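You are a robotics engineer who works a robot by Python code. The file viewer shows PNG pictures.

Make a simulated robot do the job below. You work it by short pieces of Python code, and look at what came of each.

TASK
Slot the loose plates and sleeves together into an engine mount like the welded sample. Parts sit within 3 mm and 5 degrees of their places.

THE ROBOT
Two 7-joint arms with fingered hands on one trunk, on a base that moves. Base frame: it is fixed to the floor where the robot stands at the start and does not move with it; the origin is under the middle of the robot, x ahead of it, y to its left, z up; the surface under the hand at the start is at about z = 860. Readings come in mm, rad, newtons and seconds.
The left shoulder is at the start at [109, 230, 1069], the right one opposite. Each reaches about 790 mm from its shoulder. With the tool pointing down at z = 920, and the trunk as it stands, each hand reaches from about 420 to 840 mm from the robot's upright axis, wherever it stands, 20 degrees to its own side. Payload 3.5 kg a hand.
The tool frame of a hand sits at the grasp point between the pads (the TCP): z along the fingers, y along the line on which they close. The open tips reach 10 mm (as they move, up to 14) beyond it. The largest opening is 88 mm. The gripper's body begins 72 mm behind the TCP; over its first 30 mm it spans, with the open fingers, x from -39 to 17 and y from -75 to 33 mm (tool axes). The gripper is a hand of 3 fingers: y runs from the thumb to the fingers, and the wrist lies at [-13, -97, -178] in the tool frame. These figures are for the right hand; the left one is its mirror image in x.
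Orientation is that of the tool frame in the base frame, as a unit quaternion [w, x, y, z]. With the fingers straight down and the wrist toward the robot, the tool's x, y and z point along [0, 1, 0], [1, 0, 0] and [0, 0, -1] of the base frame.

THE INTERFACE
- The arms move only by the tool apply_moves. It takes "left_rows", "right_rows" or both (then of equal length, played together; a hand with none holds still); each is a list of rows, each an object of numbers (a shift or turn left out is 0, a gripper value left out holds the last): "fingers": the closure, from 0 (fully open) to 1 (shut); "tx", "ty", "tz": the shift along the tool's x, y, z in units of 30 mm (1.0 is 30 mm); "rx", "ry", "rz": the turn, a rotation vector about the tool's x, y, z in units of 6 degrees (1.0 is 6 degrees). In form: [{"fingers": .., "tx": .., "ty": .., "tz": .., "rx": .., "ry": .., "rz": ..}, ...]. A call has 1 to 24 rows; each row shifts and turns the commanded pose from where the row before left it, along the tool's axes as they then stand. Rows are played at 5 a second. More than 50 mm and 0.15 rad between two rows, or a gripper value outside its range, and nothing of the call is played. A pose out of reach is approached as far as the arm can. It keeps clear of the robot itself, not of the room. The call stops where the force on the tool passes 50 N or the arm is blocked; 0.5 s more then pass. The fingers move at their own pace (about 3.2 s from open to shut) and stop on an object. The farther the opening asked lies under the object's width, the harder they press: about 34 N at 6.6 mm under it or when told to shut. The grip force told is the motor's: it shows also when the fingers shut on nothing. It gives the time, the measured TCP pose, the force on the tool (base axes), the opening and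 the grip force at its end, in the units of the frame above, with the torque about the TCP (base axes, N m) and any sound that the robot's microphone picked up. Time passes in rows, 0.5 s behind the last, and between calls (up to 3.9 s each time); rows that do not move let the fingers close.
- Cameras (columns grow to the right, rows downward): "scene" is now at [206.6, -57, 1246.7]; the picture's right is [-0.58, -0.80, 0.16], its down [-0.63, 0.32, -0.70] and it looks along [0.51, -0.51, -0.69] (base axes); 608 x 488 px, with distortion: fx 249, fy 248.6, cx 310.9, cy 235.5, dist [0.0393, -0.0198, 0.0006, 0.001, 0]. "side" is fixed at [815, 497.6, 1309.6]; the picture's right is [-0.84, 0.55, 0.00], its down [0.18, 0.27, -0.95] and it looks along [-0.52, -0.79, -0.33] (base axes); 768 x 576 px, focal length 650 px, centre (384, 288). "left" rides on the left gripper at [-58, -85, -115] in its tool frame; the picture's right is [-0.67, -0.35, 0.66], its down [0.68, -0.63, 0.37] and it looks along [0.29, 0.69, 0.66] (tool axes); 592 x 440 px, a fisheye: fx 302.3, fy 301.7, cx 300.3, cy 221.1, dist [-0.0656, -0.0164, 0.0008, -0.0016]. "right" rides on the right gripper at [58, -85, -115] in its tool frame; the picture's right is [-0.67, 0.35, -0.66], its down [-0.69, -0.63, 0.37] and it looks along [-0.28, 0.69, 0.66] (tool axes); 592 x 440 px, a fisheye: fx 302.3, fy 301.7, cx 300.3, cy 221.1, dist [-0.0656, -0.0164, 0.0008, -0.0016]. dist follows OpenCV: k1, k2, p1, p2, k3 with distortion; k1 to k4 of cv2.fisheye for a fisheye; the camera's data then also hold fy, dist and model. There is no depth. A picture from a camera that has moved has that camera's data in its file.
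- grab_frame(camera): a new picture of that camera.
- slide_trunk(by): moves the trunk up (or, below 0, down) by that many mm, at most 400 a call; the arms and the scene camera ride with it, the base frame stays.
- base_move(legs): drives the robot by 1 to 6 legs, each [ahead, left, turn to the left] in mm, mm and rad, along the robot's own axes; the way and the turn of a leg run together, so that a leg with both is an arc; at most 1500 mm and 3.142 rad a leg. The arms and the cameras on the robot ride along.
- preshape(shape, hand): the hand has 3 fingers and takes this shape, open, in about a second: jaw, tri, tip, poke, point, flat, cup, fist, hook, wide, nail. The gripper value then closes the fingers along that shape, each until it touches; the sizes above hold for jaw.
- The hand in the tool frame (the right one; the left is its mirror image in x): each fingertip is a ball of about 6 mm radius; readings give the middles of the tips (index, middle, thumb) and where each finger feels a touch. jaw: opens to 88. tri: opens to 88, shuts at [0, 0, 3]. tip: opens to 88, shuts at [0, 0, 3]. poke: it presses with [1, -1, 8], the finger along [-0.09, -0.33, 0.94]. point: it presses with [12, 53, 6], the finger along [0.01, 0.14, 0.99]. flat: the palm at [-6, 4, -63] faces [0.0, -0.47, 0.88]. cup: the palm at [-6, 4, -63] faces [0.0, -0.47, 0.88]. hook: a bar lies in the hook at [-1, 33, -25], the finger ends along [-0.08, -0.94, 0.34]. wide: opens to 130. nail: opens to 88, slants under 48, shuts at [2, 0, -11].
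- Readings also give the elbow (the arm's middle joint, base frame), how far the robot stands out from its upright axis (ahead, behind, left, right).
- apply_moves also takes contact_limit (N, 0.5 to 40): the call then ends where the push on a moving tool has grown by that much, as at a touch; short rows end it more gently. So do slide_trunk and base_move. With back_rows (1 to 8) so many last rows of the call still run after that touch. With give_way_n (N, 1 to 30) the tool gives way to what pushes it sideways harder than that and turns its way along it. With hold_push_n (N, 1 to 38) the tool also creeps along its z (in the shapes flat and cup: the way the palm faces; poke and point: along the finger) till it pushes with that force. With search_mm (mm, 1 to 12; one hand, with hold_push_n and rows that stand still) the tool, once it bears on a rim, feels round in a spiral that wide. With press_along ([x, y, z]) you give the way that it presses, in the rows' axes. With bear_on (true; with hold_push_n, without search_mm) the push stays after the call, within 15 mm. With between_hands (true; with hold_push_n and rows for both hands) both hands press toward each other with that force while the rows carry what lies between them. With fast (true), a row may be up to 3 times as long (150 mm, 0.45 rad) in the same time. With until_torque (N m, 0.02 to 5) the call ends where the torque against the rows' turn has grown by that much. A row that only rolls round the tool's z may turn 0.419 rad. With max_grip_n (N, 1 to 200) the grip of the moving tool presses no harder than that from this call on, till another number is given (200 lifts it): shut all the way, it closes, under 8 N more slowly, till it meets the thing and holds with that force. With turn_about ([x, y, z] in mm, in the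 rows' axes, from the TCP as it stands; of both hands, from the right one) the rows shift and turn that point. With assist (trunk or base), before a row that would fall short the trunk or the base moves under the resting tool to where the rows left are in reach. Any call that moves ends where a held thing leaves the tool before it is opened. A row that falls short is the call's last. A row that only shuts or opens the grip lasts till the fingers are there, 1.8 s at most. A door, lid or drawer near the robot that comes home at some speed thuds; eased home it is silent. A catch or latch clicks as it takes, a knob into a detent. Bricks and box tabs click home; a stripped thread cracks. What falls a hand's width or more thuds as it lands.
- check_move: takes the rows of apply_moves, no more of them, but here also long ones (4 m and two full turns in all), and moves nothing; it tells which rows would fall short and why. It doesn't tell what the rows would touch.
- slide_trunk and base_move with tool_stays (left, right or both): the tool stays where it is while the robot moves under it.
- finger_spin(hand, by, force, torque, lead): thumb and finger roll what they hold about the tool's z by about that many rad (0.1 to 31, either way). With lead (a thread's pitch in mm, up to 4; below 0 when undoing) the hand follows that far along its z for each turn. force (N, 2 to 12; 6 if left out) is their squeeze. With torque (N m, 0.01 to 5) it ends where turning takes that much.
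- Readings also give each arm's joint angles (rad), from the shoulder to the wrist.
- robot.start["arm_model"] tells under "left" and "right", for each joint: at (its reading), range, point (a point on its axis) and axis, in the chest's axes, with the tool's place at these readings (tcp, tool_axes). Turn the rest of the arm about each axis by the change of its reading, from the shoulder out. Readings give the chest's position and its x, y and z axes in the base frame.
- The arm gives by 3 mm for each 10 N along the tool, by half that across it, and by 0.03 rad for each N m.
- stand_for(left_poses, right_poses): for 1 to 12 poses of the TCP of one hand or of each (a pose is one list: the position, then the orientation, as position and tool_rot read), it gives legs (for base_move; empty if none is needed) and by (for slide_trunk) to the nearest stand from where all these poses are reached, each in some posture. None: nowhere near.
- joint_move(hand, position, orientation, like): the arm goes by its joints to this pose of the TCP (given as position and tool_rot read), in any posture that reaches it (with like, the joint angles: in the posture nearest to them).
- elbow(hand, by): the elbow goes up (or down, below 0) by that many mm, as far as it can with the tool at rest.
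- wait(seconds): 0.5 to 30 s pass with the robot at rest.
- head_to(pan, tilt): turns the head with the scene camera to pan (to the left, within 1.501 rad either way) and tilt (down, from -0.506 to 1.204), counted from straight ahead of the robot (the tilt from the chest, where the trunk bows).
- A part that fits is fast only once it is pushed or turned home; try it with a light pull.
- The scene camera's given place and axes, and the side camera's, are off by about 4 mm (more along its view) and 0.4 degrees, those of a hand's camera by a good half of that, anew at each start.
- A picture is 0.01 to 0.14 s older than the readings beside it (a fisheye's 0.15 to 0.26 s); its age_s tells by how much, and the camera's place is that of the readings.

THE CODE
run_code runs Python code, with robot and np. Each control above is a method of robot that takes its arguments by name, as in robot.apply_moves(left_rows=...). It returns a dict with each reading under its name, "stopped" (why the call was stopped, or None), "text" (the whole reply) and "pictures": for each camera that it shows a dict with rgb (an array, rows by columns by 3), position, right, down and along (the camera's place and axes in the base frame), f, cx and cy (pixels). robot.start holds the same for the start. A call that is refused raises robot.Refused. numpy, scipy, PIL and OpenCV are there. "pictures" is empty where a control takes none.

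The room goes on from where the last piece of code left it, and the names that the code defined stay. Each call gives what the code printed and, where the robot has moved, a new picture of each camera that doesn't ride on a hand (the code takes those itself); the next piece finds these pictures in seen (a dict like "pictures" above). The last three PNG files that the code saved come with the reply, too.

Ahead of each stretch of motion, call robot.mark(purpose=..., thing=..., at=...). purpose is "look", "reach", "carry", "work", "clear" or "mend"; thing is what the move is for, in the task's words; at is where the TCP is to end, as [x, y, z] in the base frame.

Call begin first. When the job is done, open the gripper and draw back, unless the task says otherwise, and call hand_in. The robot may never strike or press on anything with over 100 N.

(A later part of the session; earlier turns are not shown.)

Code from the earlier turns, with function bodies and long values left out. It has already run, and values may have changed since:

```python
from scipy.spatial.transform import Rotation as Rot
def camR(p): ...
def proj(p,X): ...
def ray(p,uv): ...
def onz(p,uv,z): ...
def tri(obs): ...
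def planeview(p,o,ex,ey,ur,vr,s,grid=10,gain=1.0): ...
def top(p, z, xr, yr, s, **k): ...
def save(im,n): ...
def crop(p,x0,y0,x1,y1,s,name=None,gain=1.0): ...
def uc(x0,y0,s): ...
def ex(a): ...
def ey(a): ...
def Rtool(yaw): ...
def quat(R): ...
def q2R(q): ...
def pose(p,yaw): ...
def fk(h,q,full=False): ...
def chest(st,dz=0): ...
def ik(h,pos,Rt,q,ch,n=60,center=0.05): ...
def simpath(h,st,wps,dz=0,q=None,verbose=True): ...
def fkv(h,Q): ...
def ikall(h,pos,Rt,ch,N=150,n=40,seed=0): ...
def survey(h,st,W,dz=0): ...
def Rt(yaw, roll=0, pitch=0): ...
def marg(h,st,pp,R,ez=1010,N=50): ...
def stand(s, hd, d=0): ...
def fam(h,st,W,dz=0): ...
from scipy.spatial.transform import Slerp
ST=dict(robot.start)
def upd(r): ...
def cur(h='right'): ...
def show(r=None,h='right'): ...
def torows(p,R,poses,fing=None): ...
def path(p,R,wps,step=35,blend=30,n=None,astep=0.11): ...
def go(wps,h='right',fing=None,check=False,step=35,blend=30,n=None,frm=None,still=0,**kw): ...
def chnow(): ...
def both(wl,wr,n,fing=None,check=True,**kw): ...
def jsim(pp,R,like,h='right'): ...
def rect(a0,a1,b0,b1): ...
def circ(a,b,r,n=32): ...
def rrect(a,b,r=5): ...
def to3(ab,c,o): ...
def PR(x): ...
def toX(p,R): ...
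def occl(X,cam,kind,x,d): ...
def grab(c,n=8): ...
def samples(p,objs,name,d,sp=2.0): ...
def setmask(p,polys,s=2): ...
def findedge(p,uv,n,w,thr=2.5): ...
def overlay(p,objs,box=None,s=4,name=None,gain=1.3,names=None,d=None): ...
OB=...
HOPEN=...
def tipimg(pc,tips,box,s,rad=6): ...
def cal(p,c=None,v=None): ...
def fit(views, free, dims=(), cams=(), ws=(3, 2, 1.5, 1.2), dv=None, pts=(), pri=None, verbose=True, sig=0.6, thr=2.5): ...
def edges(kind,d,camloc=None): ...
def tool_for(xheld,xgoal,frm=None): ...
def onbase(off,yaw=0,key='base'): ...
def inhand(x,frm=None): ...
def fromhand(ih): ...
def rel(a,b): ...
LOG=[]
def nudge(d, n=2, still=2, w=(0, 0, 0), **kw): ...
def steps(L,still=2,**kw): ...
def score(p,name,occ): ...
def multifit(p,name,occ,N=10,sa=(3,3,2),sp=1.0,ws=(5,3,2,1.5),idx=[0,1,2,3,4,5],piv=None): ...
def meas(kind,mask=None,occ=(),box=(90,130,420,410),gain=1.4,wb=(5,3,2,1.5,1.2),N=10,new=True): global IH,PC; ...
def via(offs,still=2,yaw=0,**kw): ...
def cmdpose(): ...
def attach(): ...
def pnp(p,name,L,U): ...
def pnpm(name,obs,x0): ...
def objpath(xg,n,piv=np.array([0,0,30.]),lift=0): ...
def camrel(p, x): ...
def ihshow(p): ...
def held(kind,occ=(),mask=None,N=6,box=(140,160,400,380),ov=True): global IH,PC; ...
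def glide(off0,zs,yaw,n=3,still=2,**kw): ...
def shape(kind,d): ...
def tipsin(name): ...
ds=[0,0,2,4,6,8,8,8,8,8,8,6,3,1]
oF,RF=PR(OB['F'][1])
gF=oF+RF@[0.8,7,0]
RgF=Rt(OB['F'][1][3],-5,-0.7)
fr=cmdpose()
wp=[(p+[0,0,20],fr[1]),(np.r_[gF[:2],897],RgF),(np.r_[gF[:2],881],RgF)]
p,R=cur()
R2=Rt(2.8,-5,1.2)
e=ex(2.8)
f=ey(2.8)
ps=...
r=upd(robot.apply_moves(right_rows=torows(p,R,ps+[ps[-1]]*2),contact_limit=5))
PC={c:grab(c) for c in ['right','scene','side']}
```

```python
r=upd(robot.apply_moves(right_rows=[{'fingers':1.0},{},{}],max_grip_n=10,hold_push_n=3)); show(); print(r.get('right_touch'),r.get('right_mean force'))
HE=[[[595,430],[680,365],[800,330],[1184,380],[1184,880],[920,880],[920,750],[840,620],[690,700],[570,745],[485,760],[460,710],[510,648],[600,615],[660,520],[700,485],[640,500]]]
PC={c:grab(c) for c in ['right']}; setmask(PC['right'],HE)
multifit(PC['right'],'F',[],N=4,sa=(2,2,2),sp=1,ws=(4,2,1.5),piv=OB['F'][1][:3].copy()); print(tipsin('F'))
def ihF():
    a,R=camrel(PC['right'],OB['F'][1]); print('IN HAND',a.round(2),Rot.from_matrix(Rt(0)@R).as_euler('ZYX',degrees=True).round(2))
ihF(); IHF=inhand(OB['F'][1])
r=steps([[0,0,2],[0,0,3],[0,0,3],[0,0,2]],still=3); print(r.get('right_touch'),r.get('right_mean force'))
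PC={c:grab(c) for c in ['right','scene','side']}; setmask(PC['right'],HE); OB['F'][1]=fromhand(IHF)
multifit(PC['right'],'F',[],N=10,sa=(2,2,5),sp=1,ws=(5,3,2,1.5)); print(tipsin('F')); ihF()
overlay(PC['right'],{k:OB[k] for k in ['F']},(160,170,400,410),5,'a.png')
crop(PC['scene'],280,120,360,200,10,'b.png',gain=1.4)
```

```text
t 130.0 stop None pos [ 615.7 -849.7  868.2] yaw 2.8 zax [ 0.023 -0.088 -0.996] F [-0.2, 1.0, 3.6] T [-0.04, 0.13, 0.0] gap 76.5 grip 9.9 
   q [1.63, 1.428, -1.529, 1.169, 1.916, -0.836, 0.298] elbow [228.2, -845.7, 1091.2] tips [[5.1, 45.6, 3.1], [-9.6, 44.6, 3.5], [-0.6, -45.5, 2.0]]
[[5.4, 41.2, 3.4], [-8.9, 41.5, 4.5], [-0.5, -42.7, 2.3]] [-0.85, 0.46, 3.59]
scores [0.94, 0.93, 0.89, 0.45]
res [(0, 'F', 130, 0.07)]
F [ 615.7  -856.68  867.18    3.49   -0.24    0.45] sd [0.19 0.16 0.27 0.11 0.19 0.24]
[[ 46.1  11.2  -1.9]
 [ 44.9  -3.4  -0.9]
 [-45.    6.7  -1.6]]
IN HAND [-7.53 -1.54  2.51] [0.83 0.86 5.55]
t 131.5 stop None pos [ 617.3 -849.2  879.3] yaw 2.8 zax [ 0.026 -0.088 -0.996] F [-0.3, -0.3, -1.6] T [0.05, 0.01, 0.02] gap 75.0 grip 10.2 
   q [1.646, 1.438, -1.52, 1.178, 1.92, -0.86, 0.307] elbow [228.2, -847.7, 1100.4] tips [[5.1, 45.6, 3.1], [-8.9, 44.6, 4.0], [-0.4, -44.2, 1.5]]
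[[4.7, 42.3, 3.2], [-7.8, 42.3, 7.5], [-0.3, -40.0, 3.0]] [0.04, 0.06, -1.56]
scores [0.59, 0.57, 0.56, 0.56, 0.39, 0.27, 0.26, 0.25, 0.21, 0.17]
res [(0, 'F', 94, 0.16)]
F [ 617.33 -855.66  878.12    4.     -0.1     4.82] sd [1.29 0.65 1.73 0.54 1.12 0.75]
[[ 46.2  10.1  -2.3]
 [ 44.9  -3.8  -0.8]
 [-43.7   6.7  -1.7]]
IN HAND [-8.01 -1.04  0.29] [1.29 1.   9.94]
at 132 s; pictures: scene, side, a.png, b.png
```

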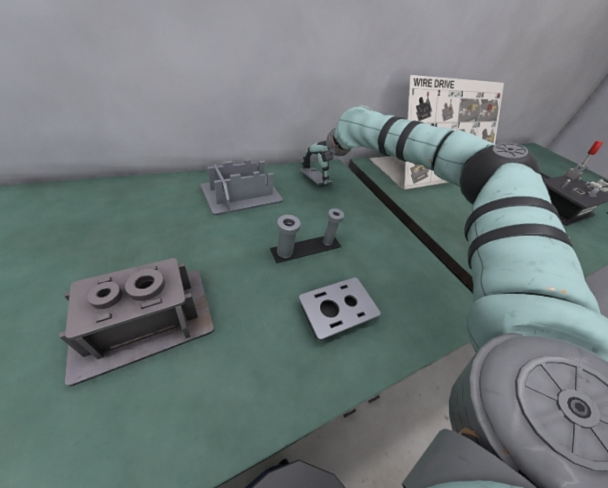

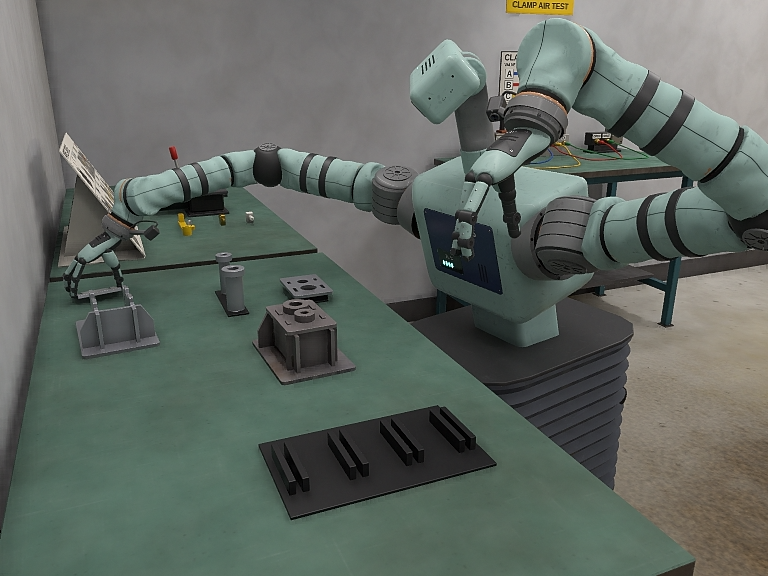

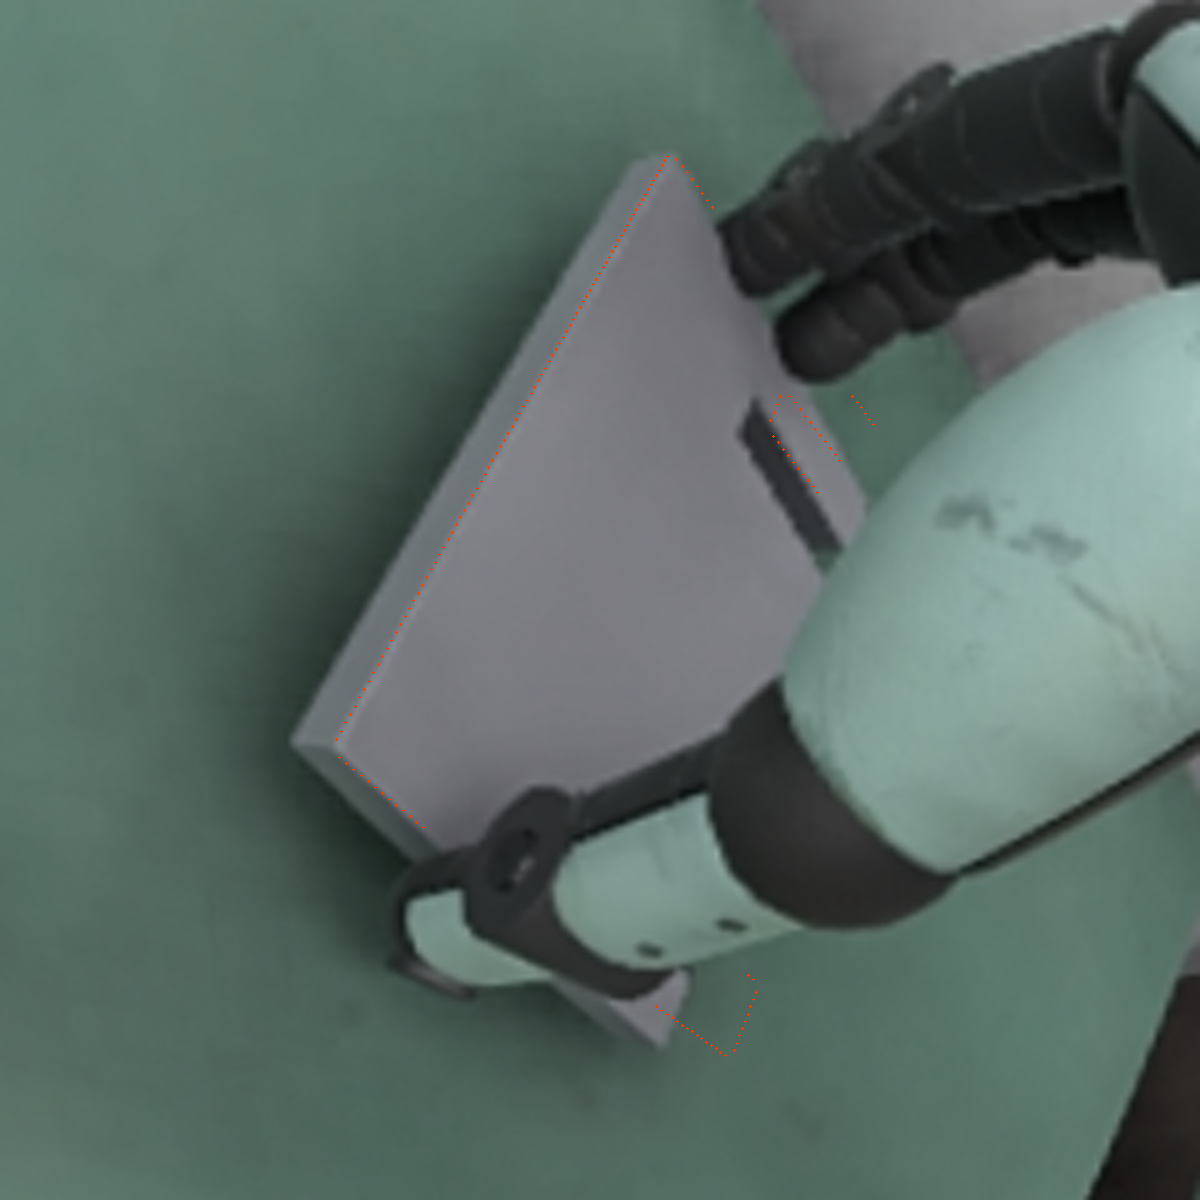

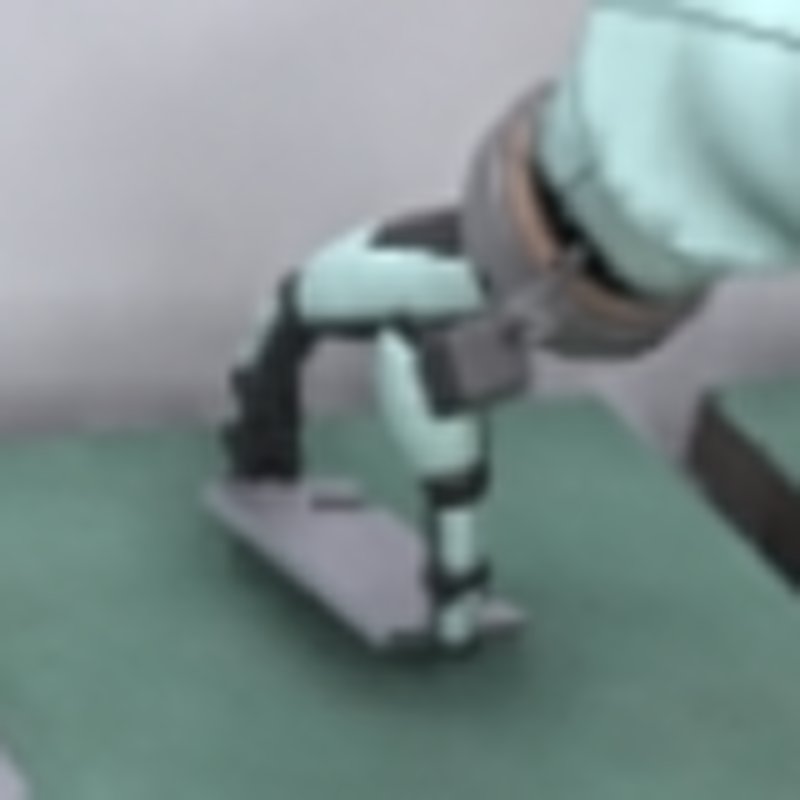

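```python
u=uc(160,170,5)
pnp(PC['right'],'F',[[-40.9,30,0],[40.9,30,0],[-40.9,30,-6],[-40.9,-30,0],[24.7,0.5,0],[31.3,0.5,0]],[u(340,745),u(672,153),u(292,742),u(666,1046),u(738,433),u(757,398)])
HE=[[[604,428],[680,365],[800,330],[1184,380],[1184,880],[920,880],[920,750],[840,615],[690,700],[655,715],[600,718],[580,742],[540,738],[505,745],[472,728],[480,690],[530,650],[600,630],[660,520],[700,490],[640,497]]]
setmask(PC['right'],HE)
FX=np.array([[0,1,0],[0,0,1],[1,0,0.]])  # columns: upright model's x,y,z in the flat frame
oF,RF=PR(OB['F'][1]); OB['X']=['plain',toX(oF+RF@[0,-30,-3],RF@FX)]
# Euler angles are near their pole for a flat plate, so fit it in a frame that lies flat
def edges(kind,d,camloc=None):
    loops,(c0,c1),o=shape(kind,d); A=[];B=[]; full=o=='v' or kind in('pfull','topfull')
    if kind[:3]=='tub':
        r=d['R'+kind[3]]; a0=np.arctan2(camloc[1],camloc[0]); da=np.arccos(min(1,r/np.hypot(*camloc[:2])))
        l=np.array([[r*np.cos(a0+s*da),r*np.sin(a0+s*da)] for s in(-1,1)]); A.append(to3(l,c0+3,o));B.append(to3(l,c1,o))
        if d.get('tubend'): l=loops[0]; A.append(to3(l,c0,o));B.append(to3(np.roll(l,-1,0),c0,o))
    else:
      for l in loops:
        n=np.roll(l,-1,0)
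        for c in((c0,c1) if full else (c1,)): A.append(to3(l,c,o));B.append(to3(n,c,o))
        if full and kind!='topfull': A.append(to3(l,c0,o));B.append(to3(l,c1,o))
    return np.vstack(A),np.vstack(B)
_shape3=shape
def shape(kind,d): return _shape3({'pfull':'pflat','topfull':'top'}.get(kind,kind),d)
OB['F'][0]='pfull'
fit([(PC['right'],['F'],[])],{'F':[0,1,2,3,4,5]},ws=(2,1.5,1.2),thr=1.5); print(tipsin('F')); ihF()
def touchin(name):
    a,R=camrel(PC['right'],OB[name][1]); return [None if t is None else ((np.array(t)-a)@R).round(1).tolist() for t in (ST.get('right_touch') or [])],((np.array(ST['right_fingertips'])-a)@R).round(1).tolist()
print(touchin('F')); oF,RF=PR(OB['F'][1]); print('bottom edge',oF+RF@[0,-30,-6])
overlay(PC['right'],{k:OB[k] for k in ['F']},(160,170,400,410),5,'a.png')
```

```text
pnp [ 618.23 -855.78  873.1     3.91    0.12   13.35] [-0.1  0.2  0.3  0.2 -0.1 -0.3  0.2  0.   0.   0.3 -0.4 -0.5]
res [(0, 'F', 228, 0.2)]
F [ 618.11 -855.81  872.82    3.77   -0.37   13.26] sd [0.18 0.15 0.26 0.1  0.15 0.19]
[[ 45.4  11.2   1.1]
 [ 44.2  -2.3   4.6]
 [-44.5   7.7   2.7]]
IN HAND [-7.73 -0.38  5.6 ] [ 1.03  0.74 18.37]
([[42.9, 12.0, -0.9], [42.7, -1.2, -1.0], [-39.5, 8.4, -0.6]], [[46.2, 12.4, -0.8], [44.9, -1.2, 2.7], [-43.7, 8.8, 0.8]])
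bottom edge [ 620.01907554 -883.57054316  860.09657649]
at 132 s; pictures: a.png
```

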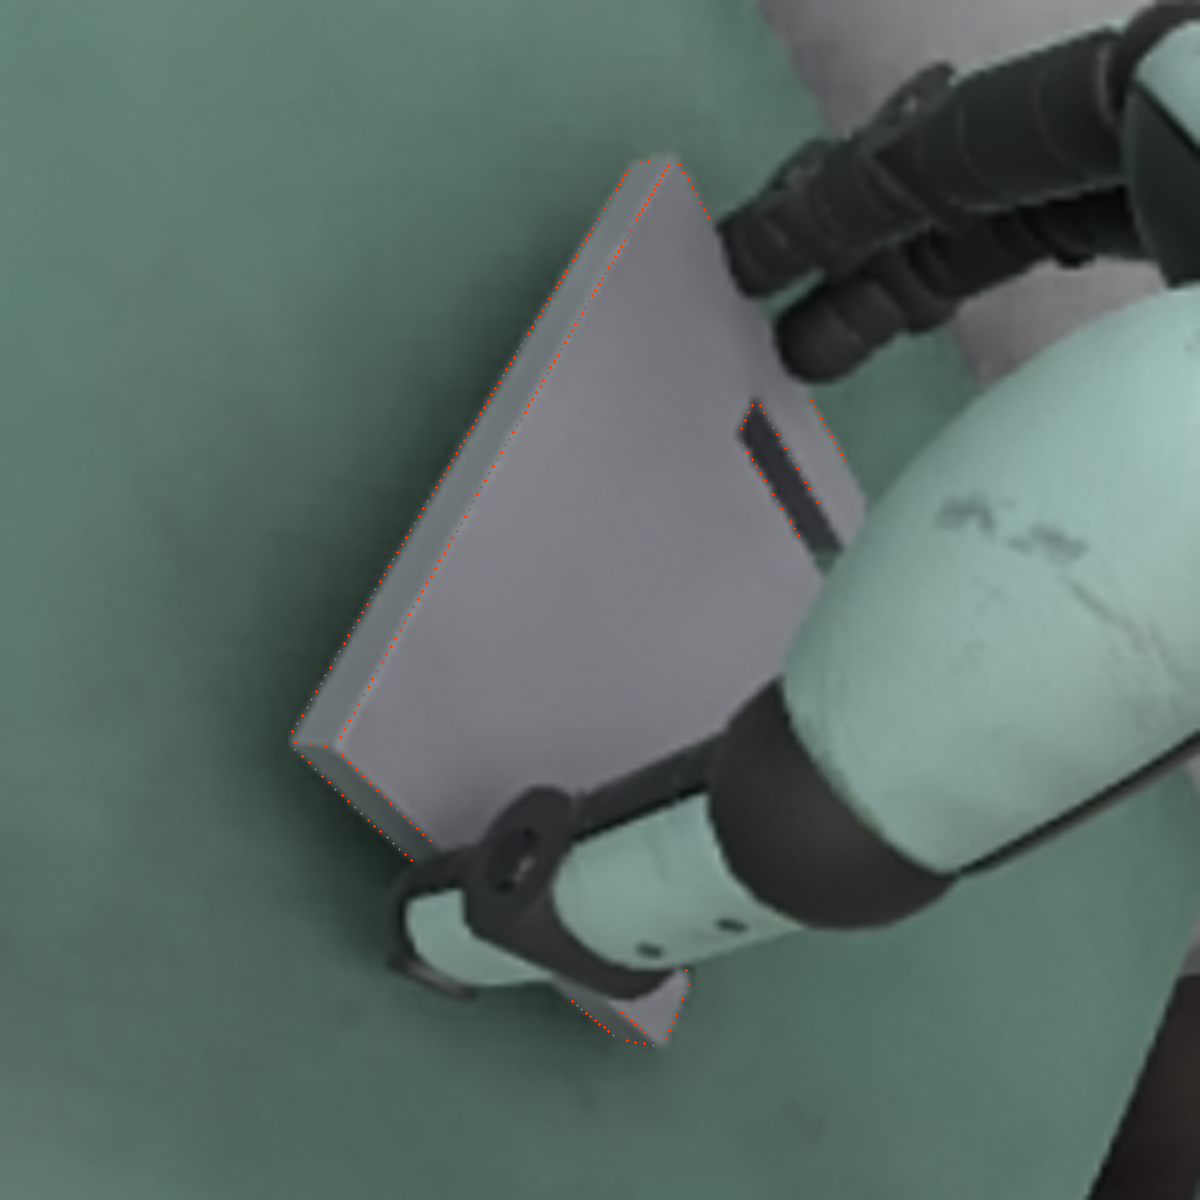

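```python
PIV=np.array([0,-30,-6.])
def tilt(to,dpiv,yaw,n,extra=0,check=False,still=2,dz=0):
    oF,RF=PR(OB['F'][1]); b0=oF+RF@PIV; x0=OB['F'][1].copy(); p,R=cur(); ps=[]
    w=np.array([min(1,(i+1)/3,(n-i)/3) for i in range(n)])
    for s in np.cumsum(w)/w.sum():
        Rn=Rot.from_euler('ZYX',[x0[3]+(yaw-x0[3])*s,x0[4]*(1-s),x0[5]+(to-x0[5])*s],degrees=True).as_matrix()
        b=b0+np.array([dpiv[0],dpiv[1],dz])*s; pp,RR=tool_for(x0,toX(b-Rn@PIV,Rn))
        c=pp+RR@[2.5,0,2.5]; RR=RR@Rot.from_euler('y',extra*s,degrees=True).as_matrix(); ps.append((c-RR@[2.5,0,2.5],RR))
    print('tcp',ps[-1][0].round(),'wrist',(ps[-1][0]+ps[-1][1]@[-13,-97,-178]).round())
    rows=torows(p,R,ps+[ps[-1]]*still)
    if check:
        print(robot.check_move(right_rows=rows)['text']); q=np.array(ST['right_joint angles'])
        for i,(pp,RR) in enumerate(ps):
            q,e1,e2,el=ik('right',pp,RR,q,chnow(),n=10,center=0.02)
            if i%4==3: print(q.round(2),round(e1),el.round(),(pp+RR@[-13,-97,-178]).round())
        return
    r=upd(robot.apply_moves(right_rows=rows)); show(); print(r.get('right_touch'),r.get('right_mean force')); return r
tilt(90,(0,95),-3,20,extra=2,check=True)
c_,CR_=chnow()
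for yy in (-93,87):
    for pp in ([620,-792,909],[623,-681,990],[623,-681,915]):
        Q,m,el=ikall('right',pp,Rt(yy),chnow(),N=600); sel=(Q[:,5]<0)&(Q[:,4]>0)&(el[:,2]>1030)
        if sel.any(): i=np.argmax(np.where(sel,m,-1)); print(yy,pp,Q[i].round(2),m[i].round(2),el[i].round())
        else: print(yy,pp,'none')
```

```text
tcp [ 619. -799.  898.] wrist [ 510. -966.  937.]
every row is in reach
right fingertips at the last pose, as now bent (base frame): [[665.0, -798.0, 900.0], [664.0, -801.0, 886.0], [576.0, -794.0, 895.0]]
[ 1.56  1.4  -1.38  1.03  2.23 -0.95  0.16] 0 [ 235. -844. 1084.] [ 519. -879. 1059.]
[ 1.43  1.33 -1.17  0.83  2.54 -1.11  0.09] 0 [ 243. -840. 1059.] [ 521. -914. 1048.]
[ 1.32  1.23 -0.91  0.62  2.73 -1.31  0.12] 0 [ 256. -829. 1029.] [ 519. -944. 1020.]
[ 1.27  1.07 -0.61  0.35  2.8  -1.54  0.19] 0 [ 276. -805. 1002.] [ 515. -962.  977.]
[ 1.24  0.98 -0.32  0.24  2.77 -1.65  0.26] 3 [ 282. -793.  986.] [ 510. -966.  937.]
-93 [620, -792, 909] [ 1.96  0.92 -1.93  0.77  2.12 -1.9   2.46] 0.54 [ 328. -718. 1120.]
-93 [623, -681, 990] [ 2.19  0.71 -2.11  0.7   2.47 -2.13  2.62] 0.38 [ 335. -645. 1167.]
-93 [623, -681, 915] [ 2.11  0.71 -2.18  0.81  2.41 -1.92  2.63] 0.37 [ 341. -652. 1145.]
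87 [620, -792, 909] none
87 [623, -681, 990] none
87 [623, -681, 915] none
at 132 s; pictures: scene, side
```

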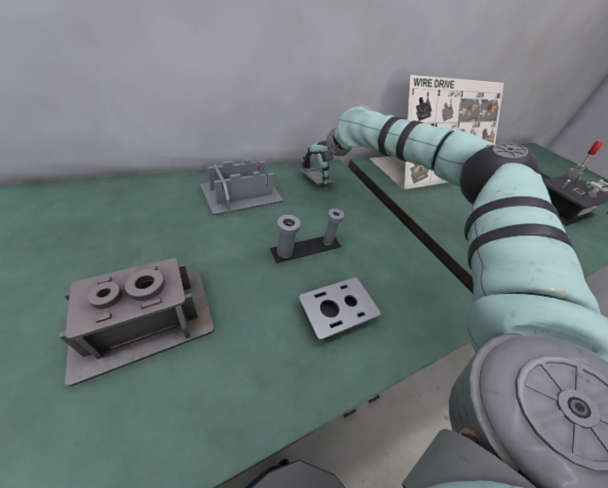

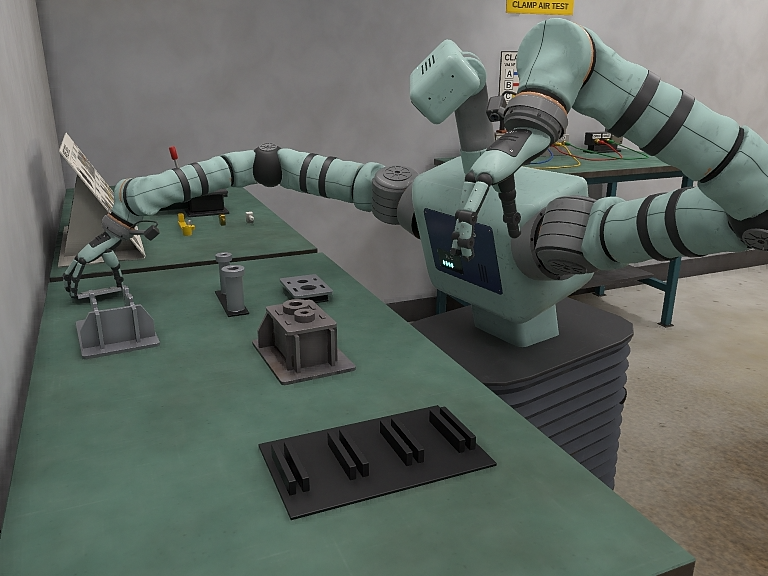

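```python
robot.mark(purpose='mend',thing='fallen plain cross plate',at=[598,-800,899])
def measF(N=8):
    global PC,IHF
    PC={c:grab(c) for c in ['right','scene','side']}; setmask(PC['right'],HE); OB['F'][1]=fromhand(IHF)
    multifit(PC['right'],'F',[],N=N,sa=(1.5,1.5,5),sp=1,ws=(5,3,2,1.5)); ihF(); IHF=inhand(OB['F'][1])
    oF,RF=PR(OB['F'][1]); print(touchin('F'),'\nbottom corners',[(oF+RF@[x,-30,z]).round(1).tolist() for x in(-41,41) for z in(0,-6)])
    overlay(PC['right'],{k:OB[k] for k in ['F']},(160,170,400,410),5,'a.png')
IHF=inhand(OB['F'][1])
r=tilt(55,(-18,68),-5,14,extra=3,dz=0.3); measF()
```

```text
tcp [ 603. -803.  897.] wrist [ 493. -915. 1026.]
t 132.6 stop stopped in row 4 (right hand): the held thing left the tool; the commanded pose is now the measured one pos [ 614.4 -837.8  882.1] yaw 0.9 zax [ 0.012  0.078 -0.997] F [0.2, 0.4, -0.1] T [0.0, -0.04, 0.01] gap 48.2 grip 0.0 
   q [1.606, 1.438, -1.457, 1.126, 2.115, -0.897, 0.255] elbow [227.8, -847.9, 1094.4] tips [[4.6, 37.3, 2.5], [-9.5, 36.9, 2.6], [0.0, -21.7, 3.2]]
None None
scores [0.67, 0.36, 0.29, 0.28, 0.26, 0.26, 0.26, 0.14]
res [(0, 'F', 186, 0.09)]
F [ 623.8  -854.2   865.02    5.32   -0.55    0.28] sd [0.2  0.13 0.33 0.11 0.24 0.3 ]
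IN HAND [-16.98   8.04  15.  ] [ 4.37  0.58 -3.96]
([[35.7, 18.1, 13.4], [34.8, 6.0, 8.3], [-46.7, 19.5, 12.9]], [[30.7, 18.4, 14.1], [29.2, 4.4, 13.0], [-28.5, 18.4, 12.8]]) 
bottom corners [[585.8, -887.9, 864.5], [585.8, -887.8, 858.5], [667.4, -880.3, 865.3], [667.5, -880.2, 859.3]]
at 134 s; pictures: scene, side, a.png
```

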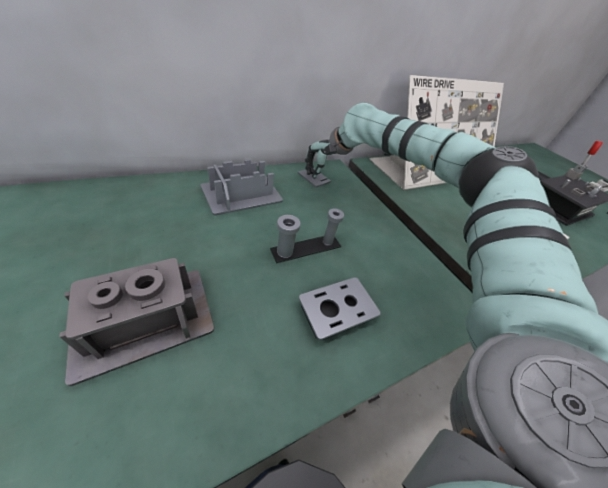

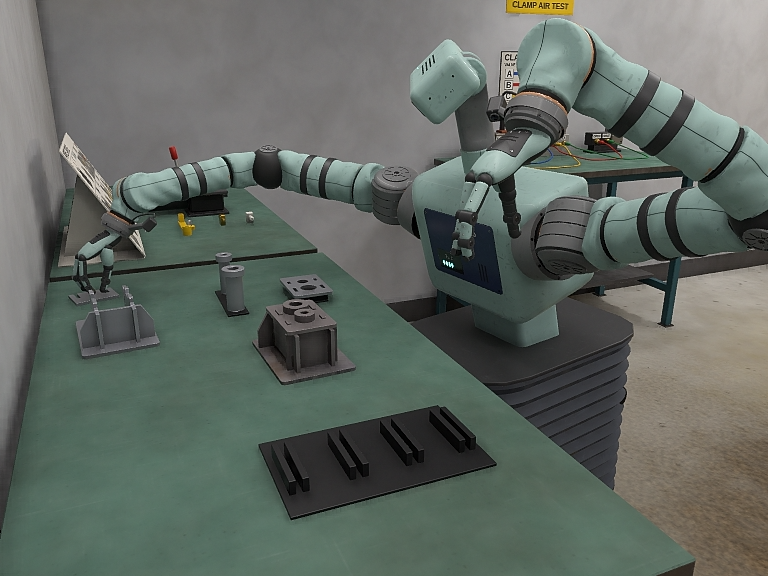

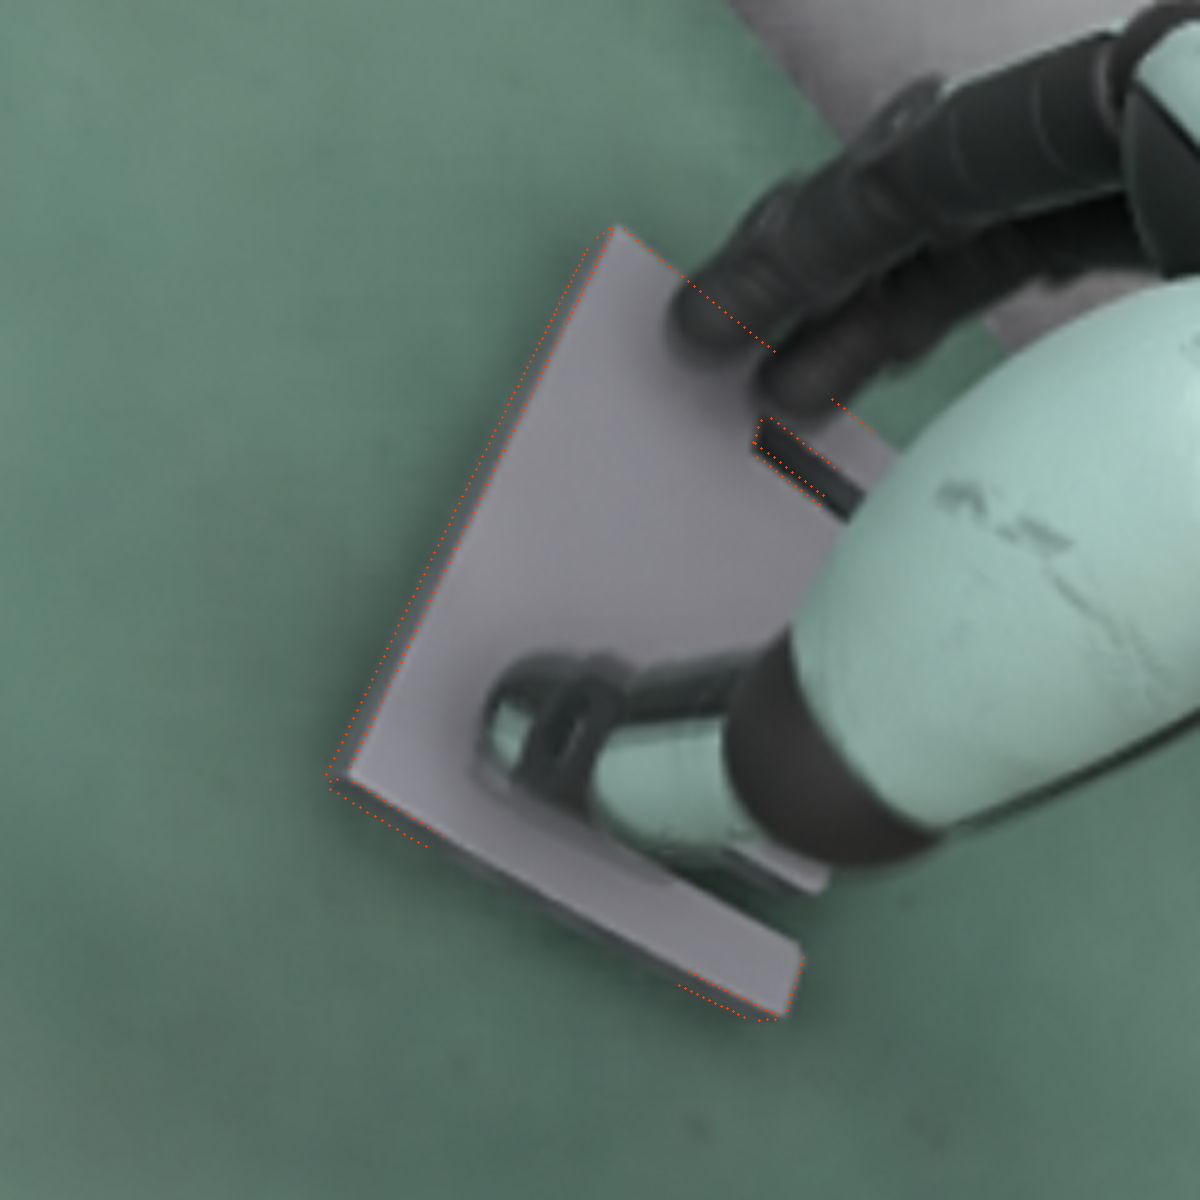

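```python
oF,RF=PR(OB['F'][1]); gF=oF+RF@[0.3,5.5,0]; RgF=Rt(OB['F'][1][3],-4,1.0)
fr=cmdpose()
robot.mark(purpose='mend',thing='fallen plain cross plate',at=[float(gF[0]),float(gF[1]),868])
r=go([(np.r_[gF[:2],880],RgF)],frm=fr,n=9,still=3,fing=0.0)
PC={c:grab(c) for c in ['right','scene','side']}; setmask(PC['right'],[HOPEN]); OB['F'][0]='pflat'; OB['F'][1][4:]=0
multifit(PC['right'],'F',[],N=6,sa=(2,0,0),sp=2,ws=(6,4,2,1.5),idx=[0,1,2,3],piv=OB['F'][1][:3].copy())
overlay(PC['right'],{k:OB[k] for k in ['F']},(160,170,400,410),5,'a.png'); print(tipsin('F')); print(camrel(PC['right'],OB['F'][1])[0])
```

```text
cmd offset [-9.5 -0.4 -0.5] [-0.2  -0.14 -0.04] [1400. 1400. 1400.]
t 136.7 stop None pos [ 633.7 -850.3  880.6] yaw 5.3 zax [ 0.019 -0.066 -0.998] F [0.2, 1.0, 0.2] T [0.0, -0.03, -0.02] gap 82.3 grip 0.1 
   q [1.621, 1.36, -1.452, 1.018, 2.044, -0.922, 0.148] elbow [246.0, -834.7, 1091.3] tips [[5.1, 48.9, 2.1], [-8.4, 50.4, 3.7], [0.4, -50.5, 0.9]]
scores [0.92, 0.92, 0.92, 0.92, 0.91, 0.38]
res [(0, 'F', 181, 0.08)]
F [ 622.45 -853.86  866.94    5.07    0.      0.  ] sd [0.09 0.05 0.13 0.08]
[[ 60.4   7.7  11.8]
 [ 62.   -5.9  11.2]
 [-39.    2.7  12.1]]
[ -2.55462582 -10.86492328  13.78534349]
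at 137 s; pictures: scene, side, a.png
```

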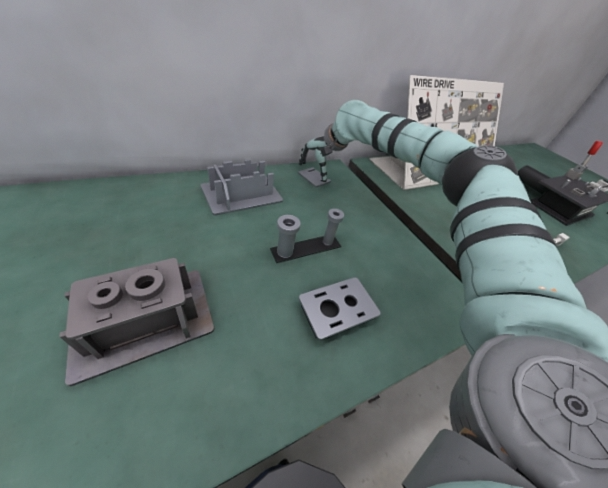

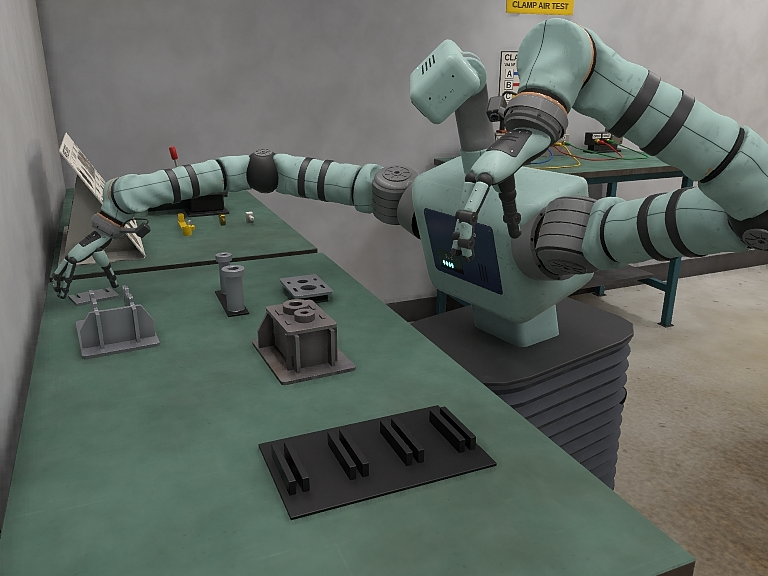

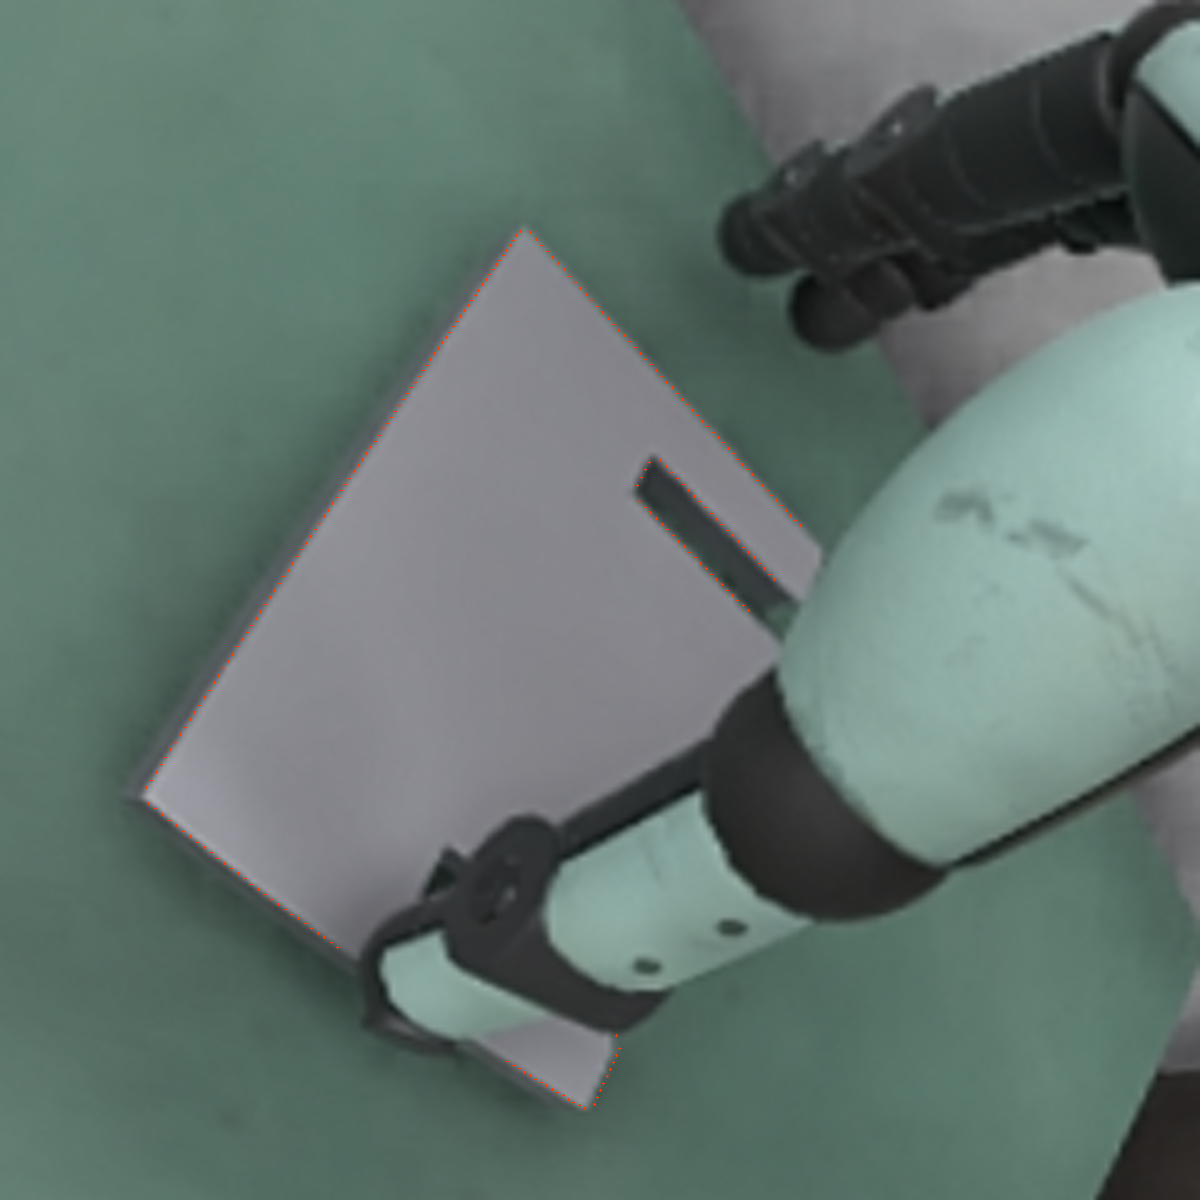

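```python
p,R=cur(); e=ex(5.1); f=ey(5.1); dxy=-10.6*e+2.3*f
ps=[(p+dxy*s-[0,0,d],R) for s,d in ((.3,0.5),(.7,1.5),(1,3),(1,6),(1,8.5),(1,10.5),(1,12),(1,13.3))]
r=upd(robot.apply_moves(right_rows=torows(p,R,ps+[ps[-1]]),contact_limit=3)); show(); print(r.get('right_touch'))
assert ST['right_position'][2]<871
r=upd(robot.apply_moves(right_rows=[{'fingers':1.0},{}],max_grip_n=8,hold_push_n=1.5)); show(); print(r.get('right_touch'),r.get('right_mean force'))
IHF=inhand(OB['F'][1]); measF()
```

```text
t 139.2 stop stopped in row 9 (right hand): the force on the tool changed by as much as was asked; the commanded pose now lies on the row's line, as far along as the tool got pos [ 622.2 -846.4  869. ] yaw 5.2 zax [ 0.021 -0.068 -0.997] F [0.9, 0.1, 3.1] T [-0.03, -0.08, 0.02] gap 82.3 grip 0.1 
   q [1.593, 1.4, -1.463, 1.107, 1.997, -0.867, 0.187] elbow [233.9, -844.4, 1086.8] tips [[5.1, 48.9, 2.1], [-8.4, 50.4, 3.7], [0.4, -50.5, 0.9]]
[None, [-6.0, 53.0, 9.4], None]
t 140.7 stop None pos [ 622.4 -846.8  869.3] yaw 5.5 zax [ 0.02  -0.067 -0.998] F [0.3, 0.3, 2.1] T [0.0, -0.05, 0.05] gap 76.7 grip 7.8 
   q [1.593, 1.4, -1.459, 1.103, 1.998, -0.871, 0.185] elbow [233.9, -844.4, 1086.8] tips [[5.4, 44.5, 2.4], [-8.9, 45.5, 2.5], [0.0, -45.8, 2.6]]
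[[5.2, 39.8, 2.9], [-8.2, 42.7, 5.5], [0.4, -42.1, 2.1]] [0.62, 0.38, 1.84]
scores [0.92, 0.91, 0.91, 0.91, 0.91, 0.91, 0.91, 0.63]
res [(0, 'F', 152, 0.07)]
F [ 621.07 -854.18  867.16    5.75   -0.43    0.52] sd [0.17 0.13 0.25 0.1  0.18 0.23]
IN HAND [-6.85 -2.61  1.97] [0.48 0.43 4.4 ]
([[42.5, 11.6, -1.5], [45.3, -2.0, -3.0], [-39.4, 7.5, -1.0]], [[47.2, 11.8, -1.0], [48.1, -2.5, 0.0], [-43.1, 7.1, -1.5]]) 
bottom corners [[583.3, -888.1, 866.6], [583.3, -888.1, 860.6], [664.9, -879.9, 867.2], [664.9, -879.9, 861.2]]
at 141 s; pictures: scene, side, a.png
```

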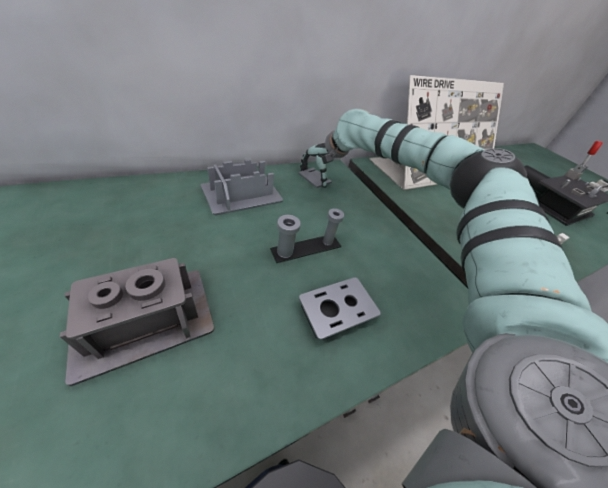

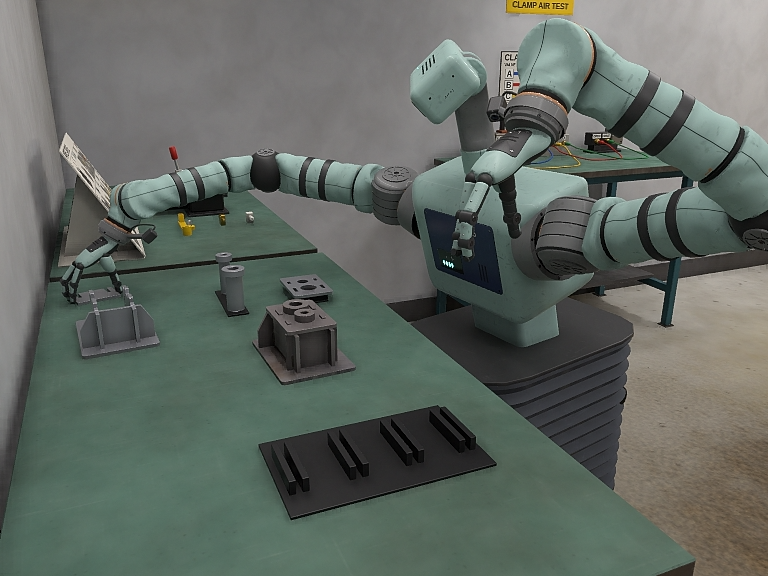

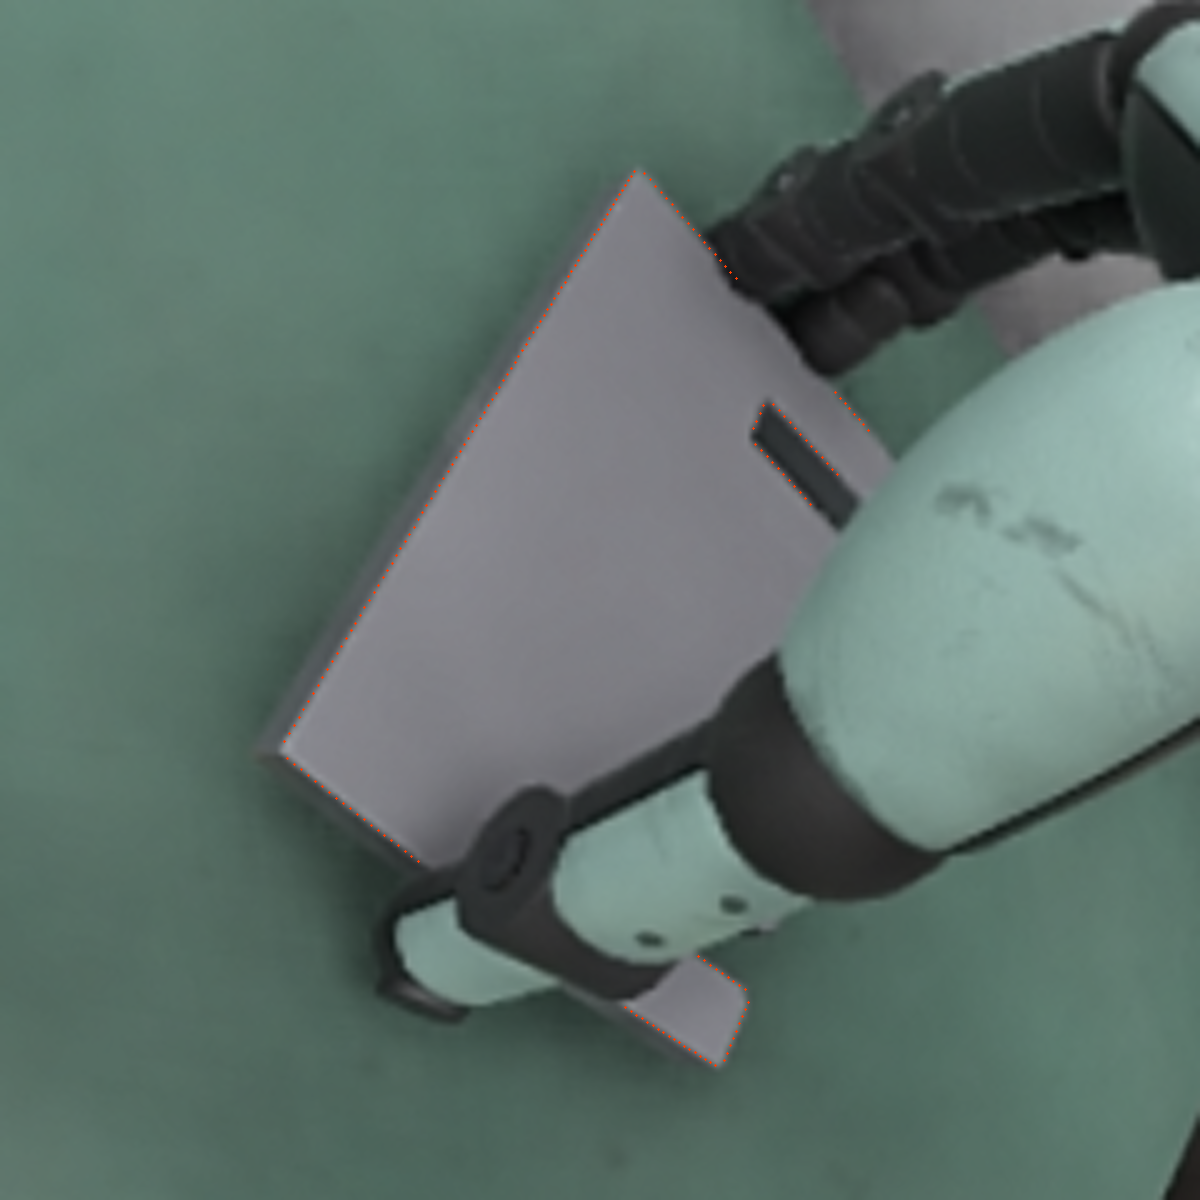

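```python
OB['base'][1]=np.array([628.8,-631.0,866.5,-6.0,-0.2,-0.2]); attach()
xg=onbase([0,-121,0]); xg[2]=OB['F'][1][2]; xg[4:]=OB['F'][1][4:]
pg,Rg=tool_for(OB['F'][1],xg); print(pg)
robot.mark(purpose='mend',thing='fallen plain cross plate',at=[float(v) for v in pg])
r=go([(pg,Rg)],n=13,still=2,hold_push_n=1.2); print(r.get('right_touch'))
measF(); fit([(PC['right'],['base'],['F','A','B','G'])],{'base':[0,1,2,3]},ws=(5,3,2,1.5)); attach(); print(rel('F','base').round(2))
overlay(PC['right'],{k:OB[k] for k in ['F','base','A','B','G']},(60,40,420,410),3,'a.png')
```

```text
[ 618.95649617 -744.38366302  869.3       ]
t 143.8 stop None pos [ 618.7 -743.8  868.7] yaw -6.1 zax [ 0.006 -0.07  -0.998] F [-0.4, -0.8, 1.6] T [0.0, 0.07, 0.03] gap 79.5 grip 7.7 
   q [1.738, 1.349, -1.578, 1.435, 1.56, -0.998, 1.03] elbow [251.9, -828.6, 1105.4] tips [[3.8, 42.4, 3.4], [-10.4, 44.0, 3.4], [0.4, -46.9, 1.7]]
[[4.7, 40.1, 2.4], [-10.1, 39.6, 5.6], [-0.4, -43.0, 2.6]]
scores [0.8, 0.79, 0.78, 0.78, 0.78, 0.78, 0.5, 0.32]
res [(0, 'F', 138, 0.08)]
F [ 615.37 -751.05  866.92   -5.91   -0.38    0.6 ] sd [0.15 0.2  0.28 0.11 0.2  0.28]
IN HAND [-7.32 -3.43  2.32] [0.25 0.45 4.53]
([[43.6, 11.8, -0.7], [43.0, -3.2, -2.7], [-39.5, 7.0, -1.1]], [[45.9, 10.8, -1.6], [47.4, -3.3, -0.4], [-43.4, 7.9, -0.3]]) 
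bottom corners [[571.5, -776.7, 866.3], [571.5, -776.6, 860.3], [653.1, -785.1, 866.9], [653.1, -785.1, 860.9]]
res [(0, 'base', 219, 0.01)]
base [ 628.69 -632.26  866.74   -6.02   -0.2    -0.2 ] sd [0.05 0.08 0.17 0.04]
[  -0.78 -119.54   -0.24    0.12   -0.18    0.8 ]
at 144 s; pictures: scene, side, a.png
```

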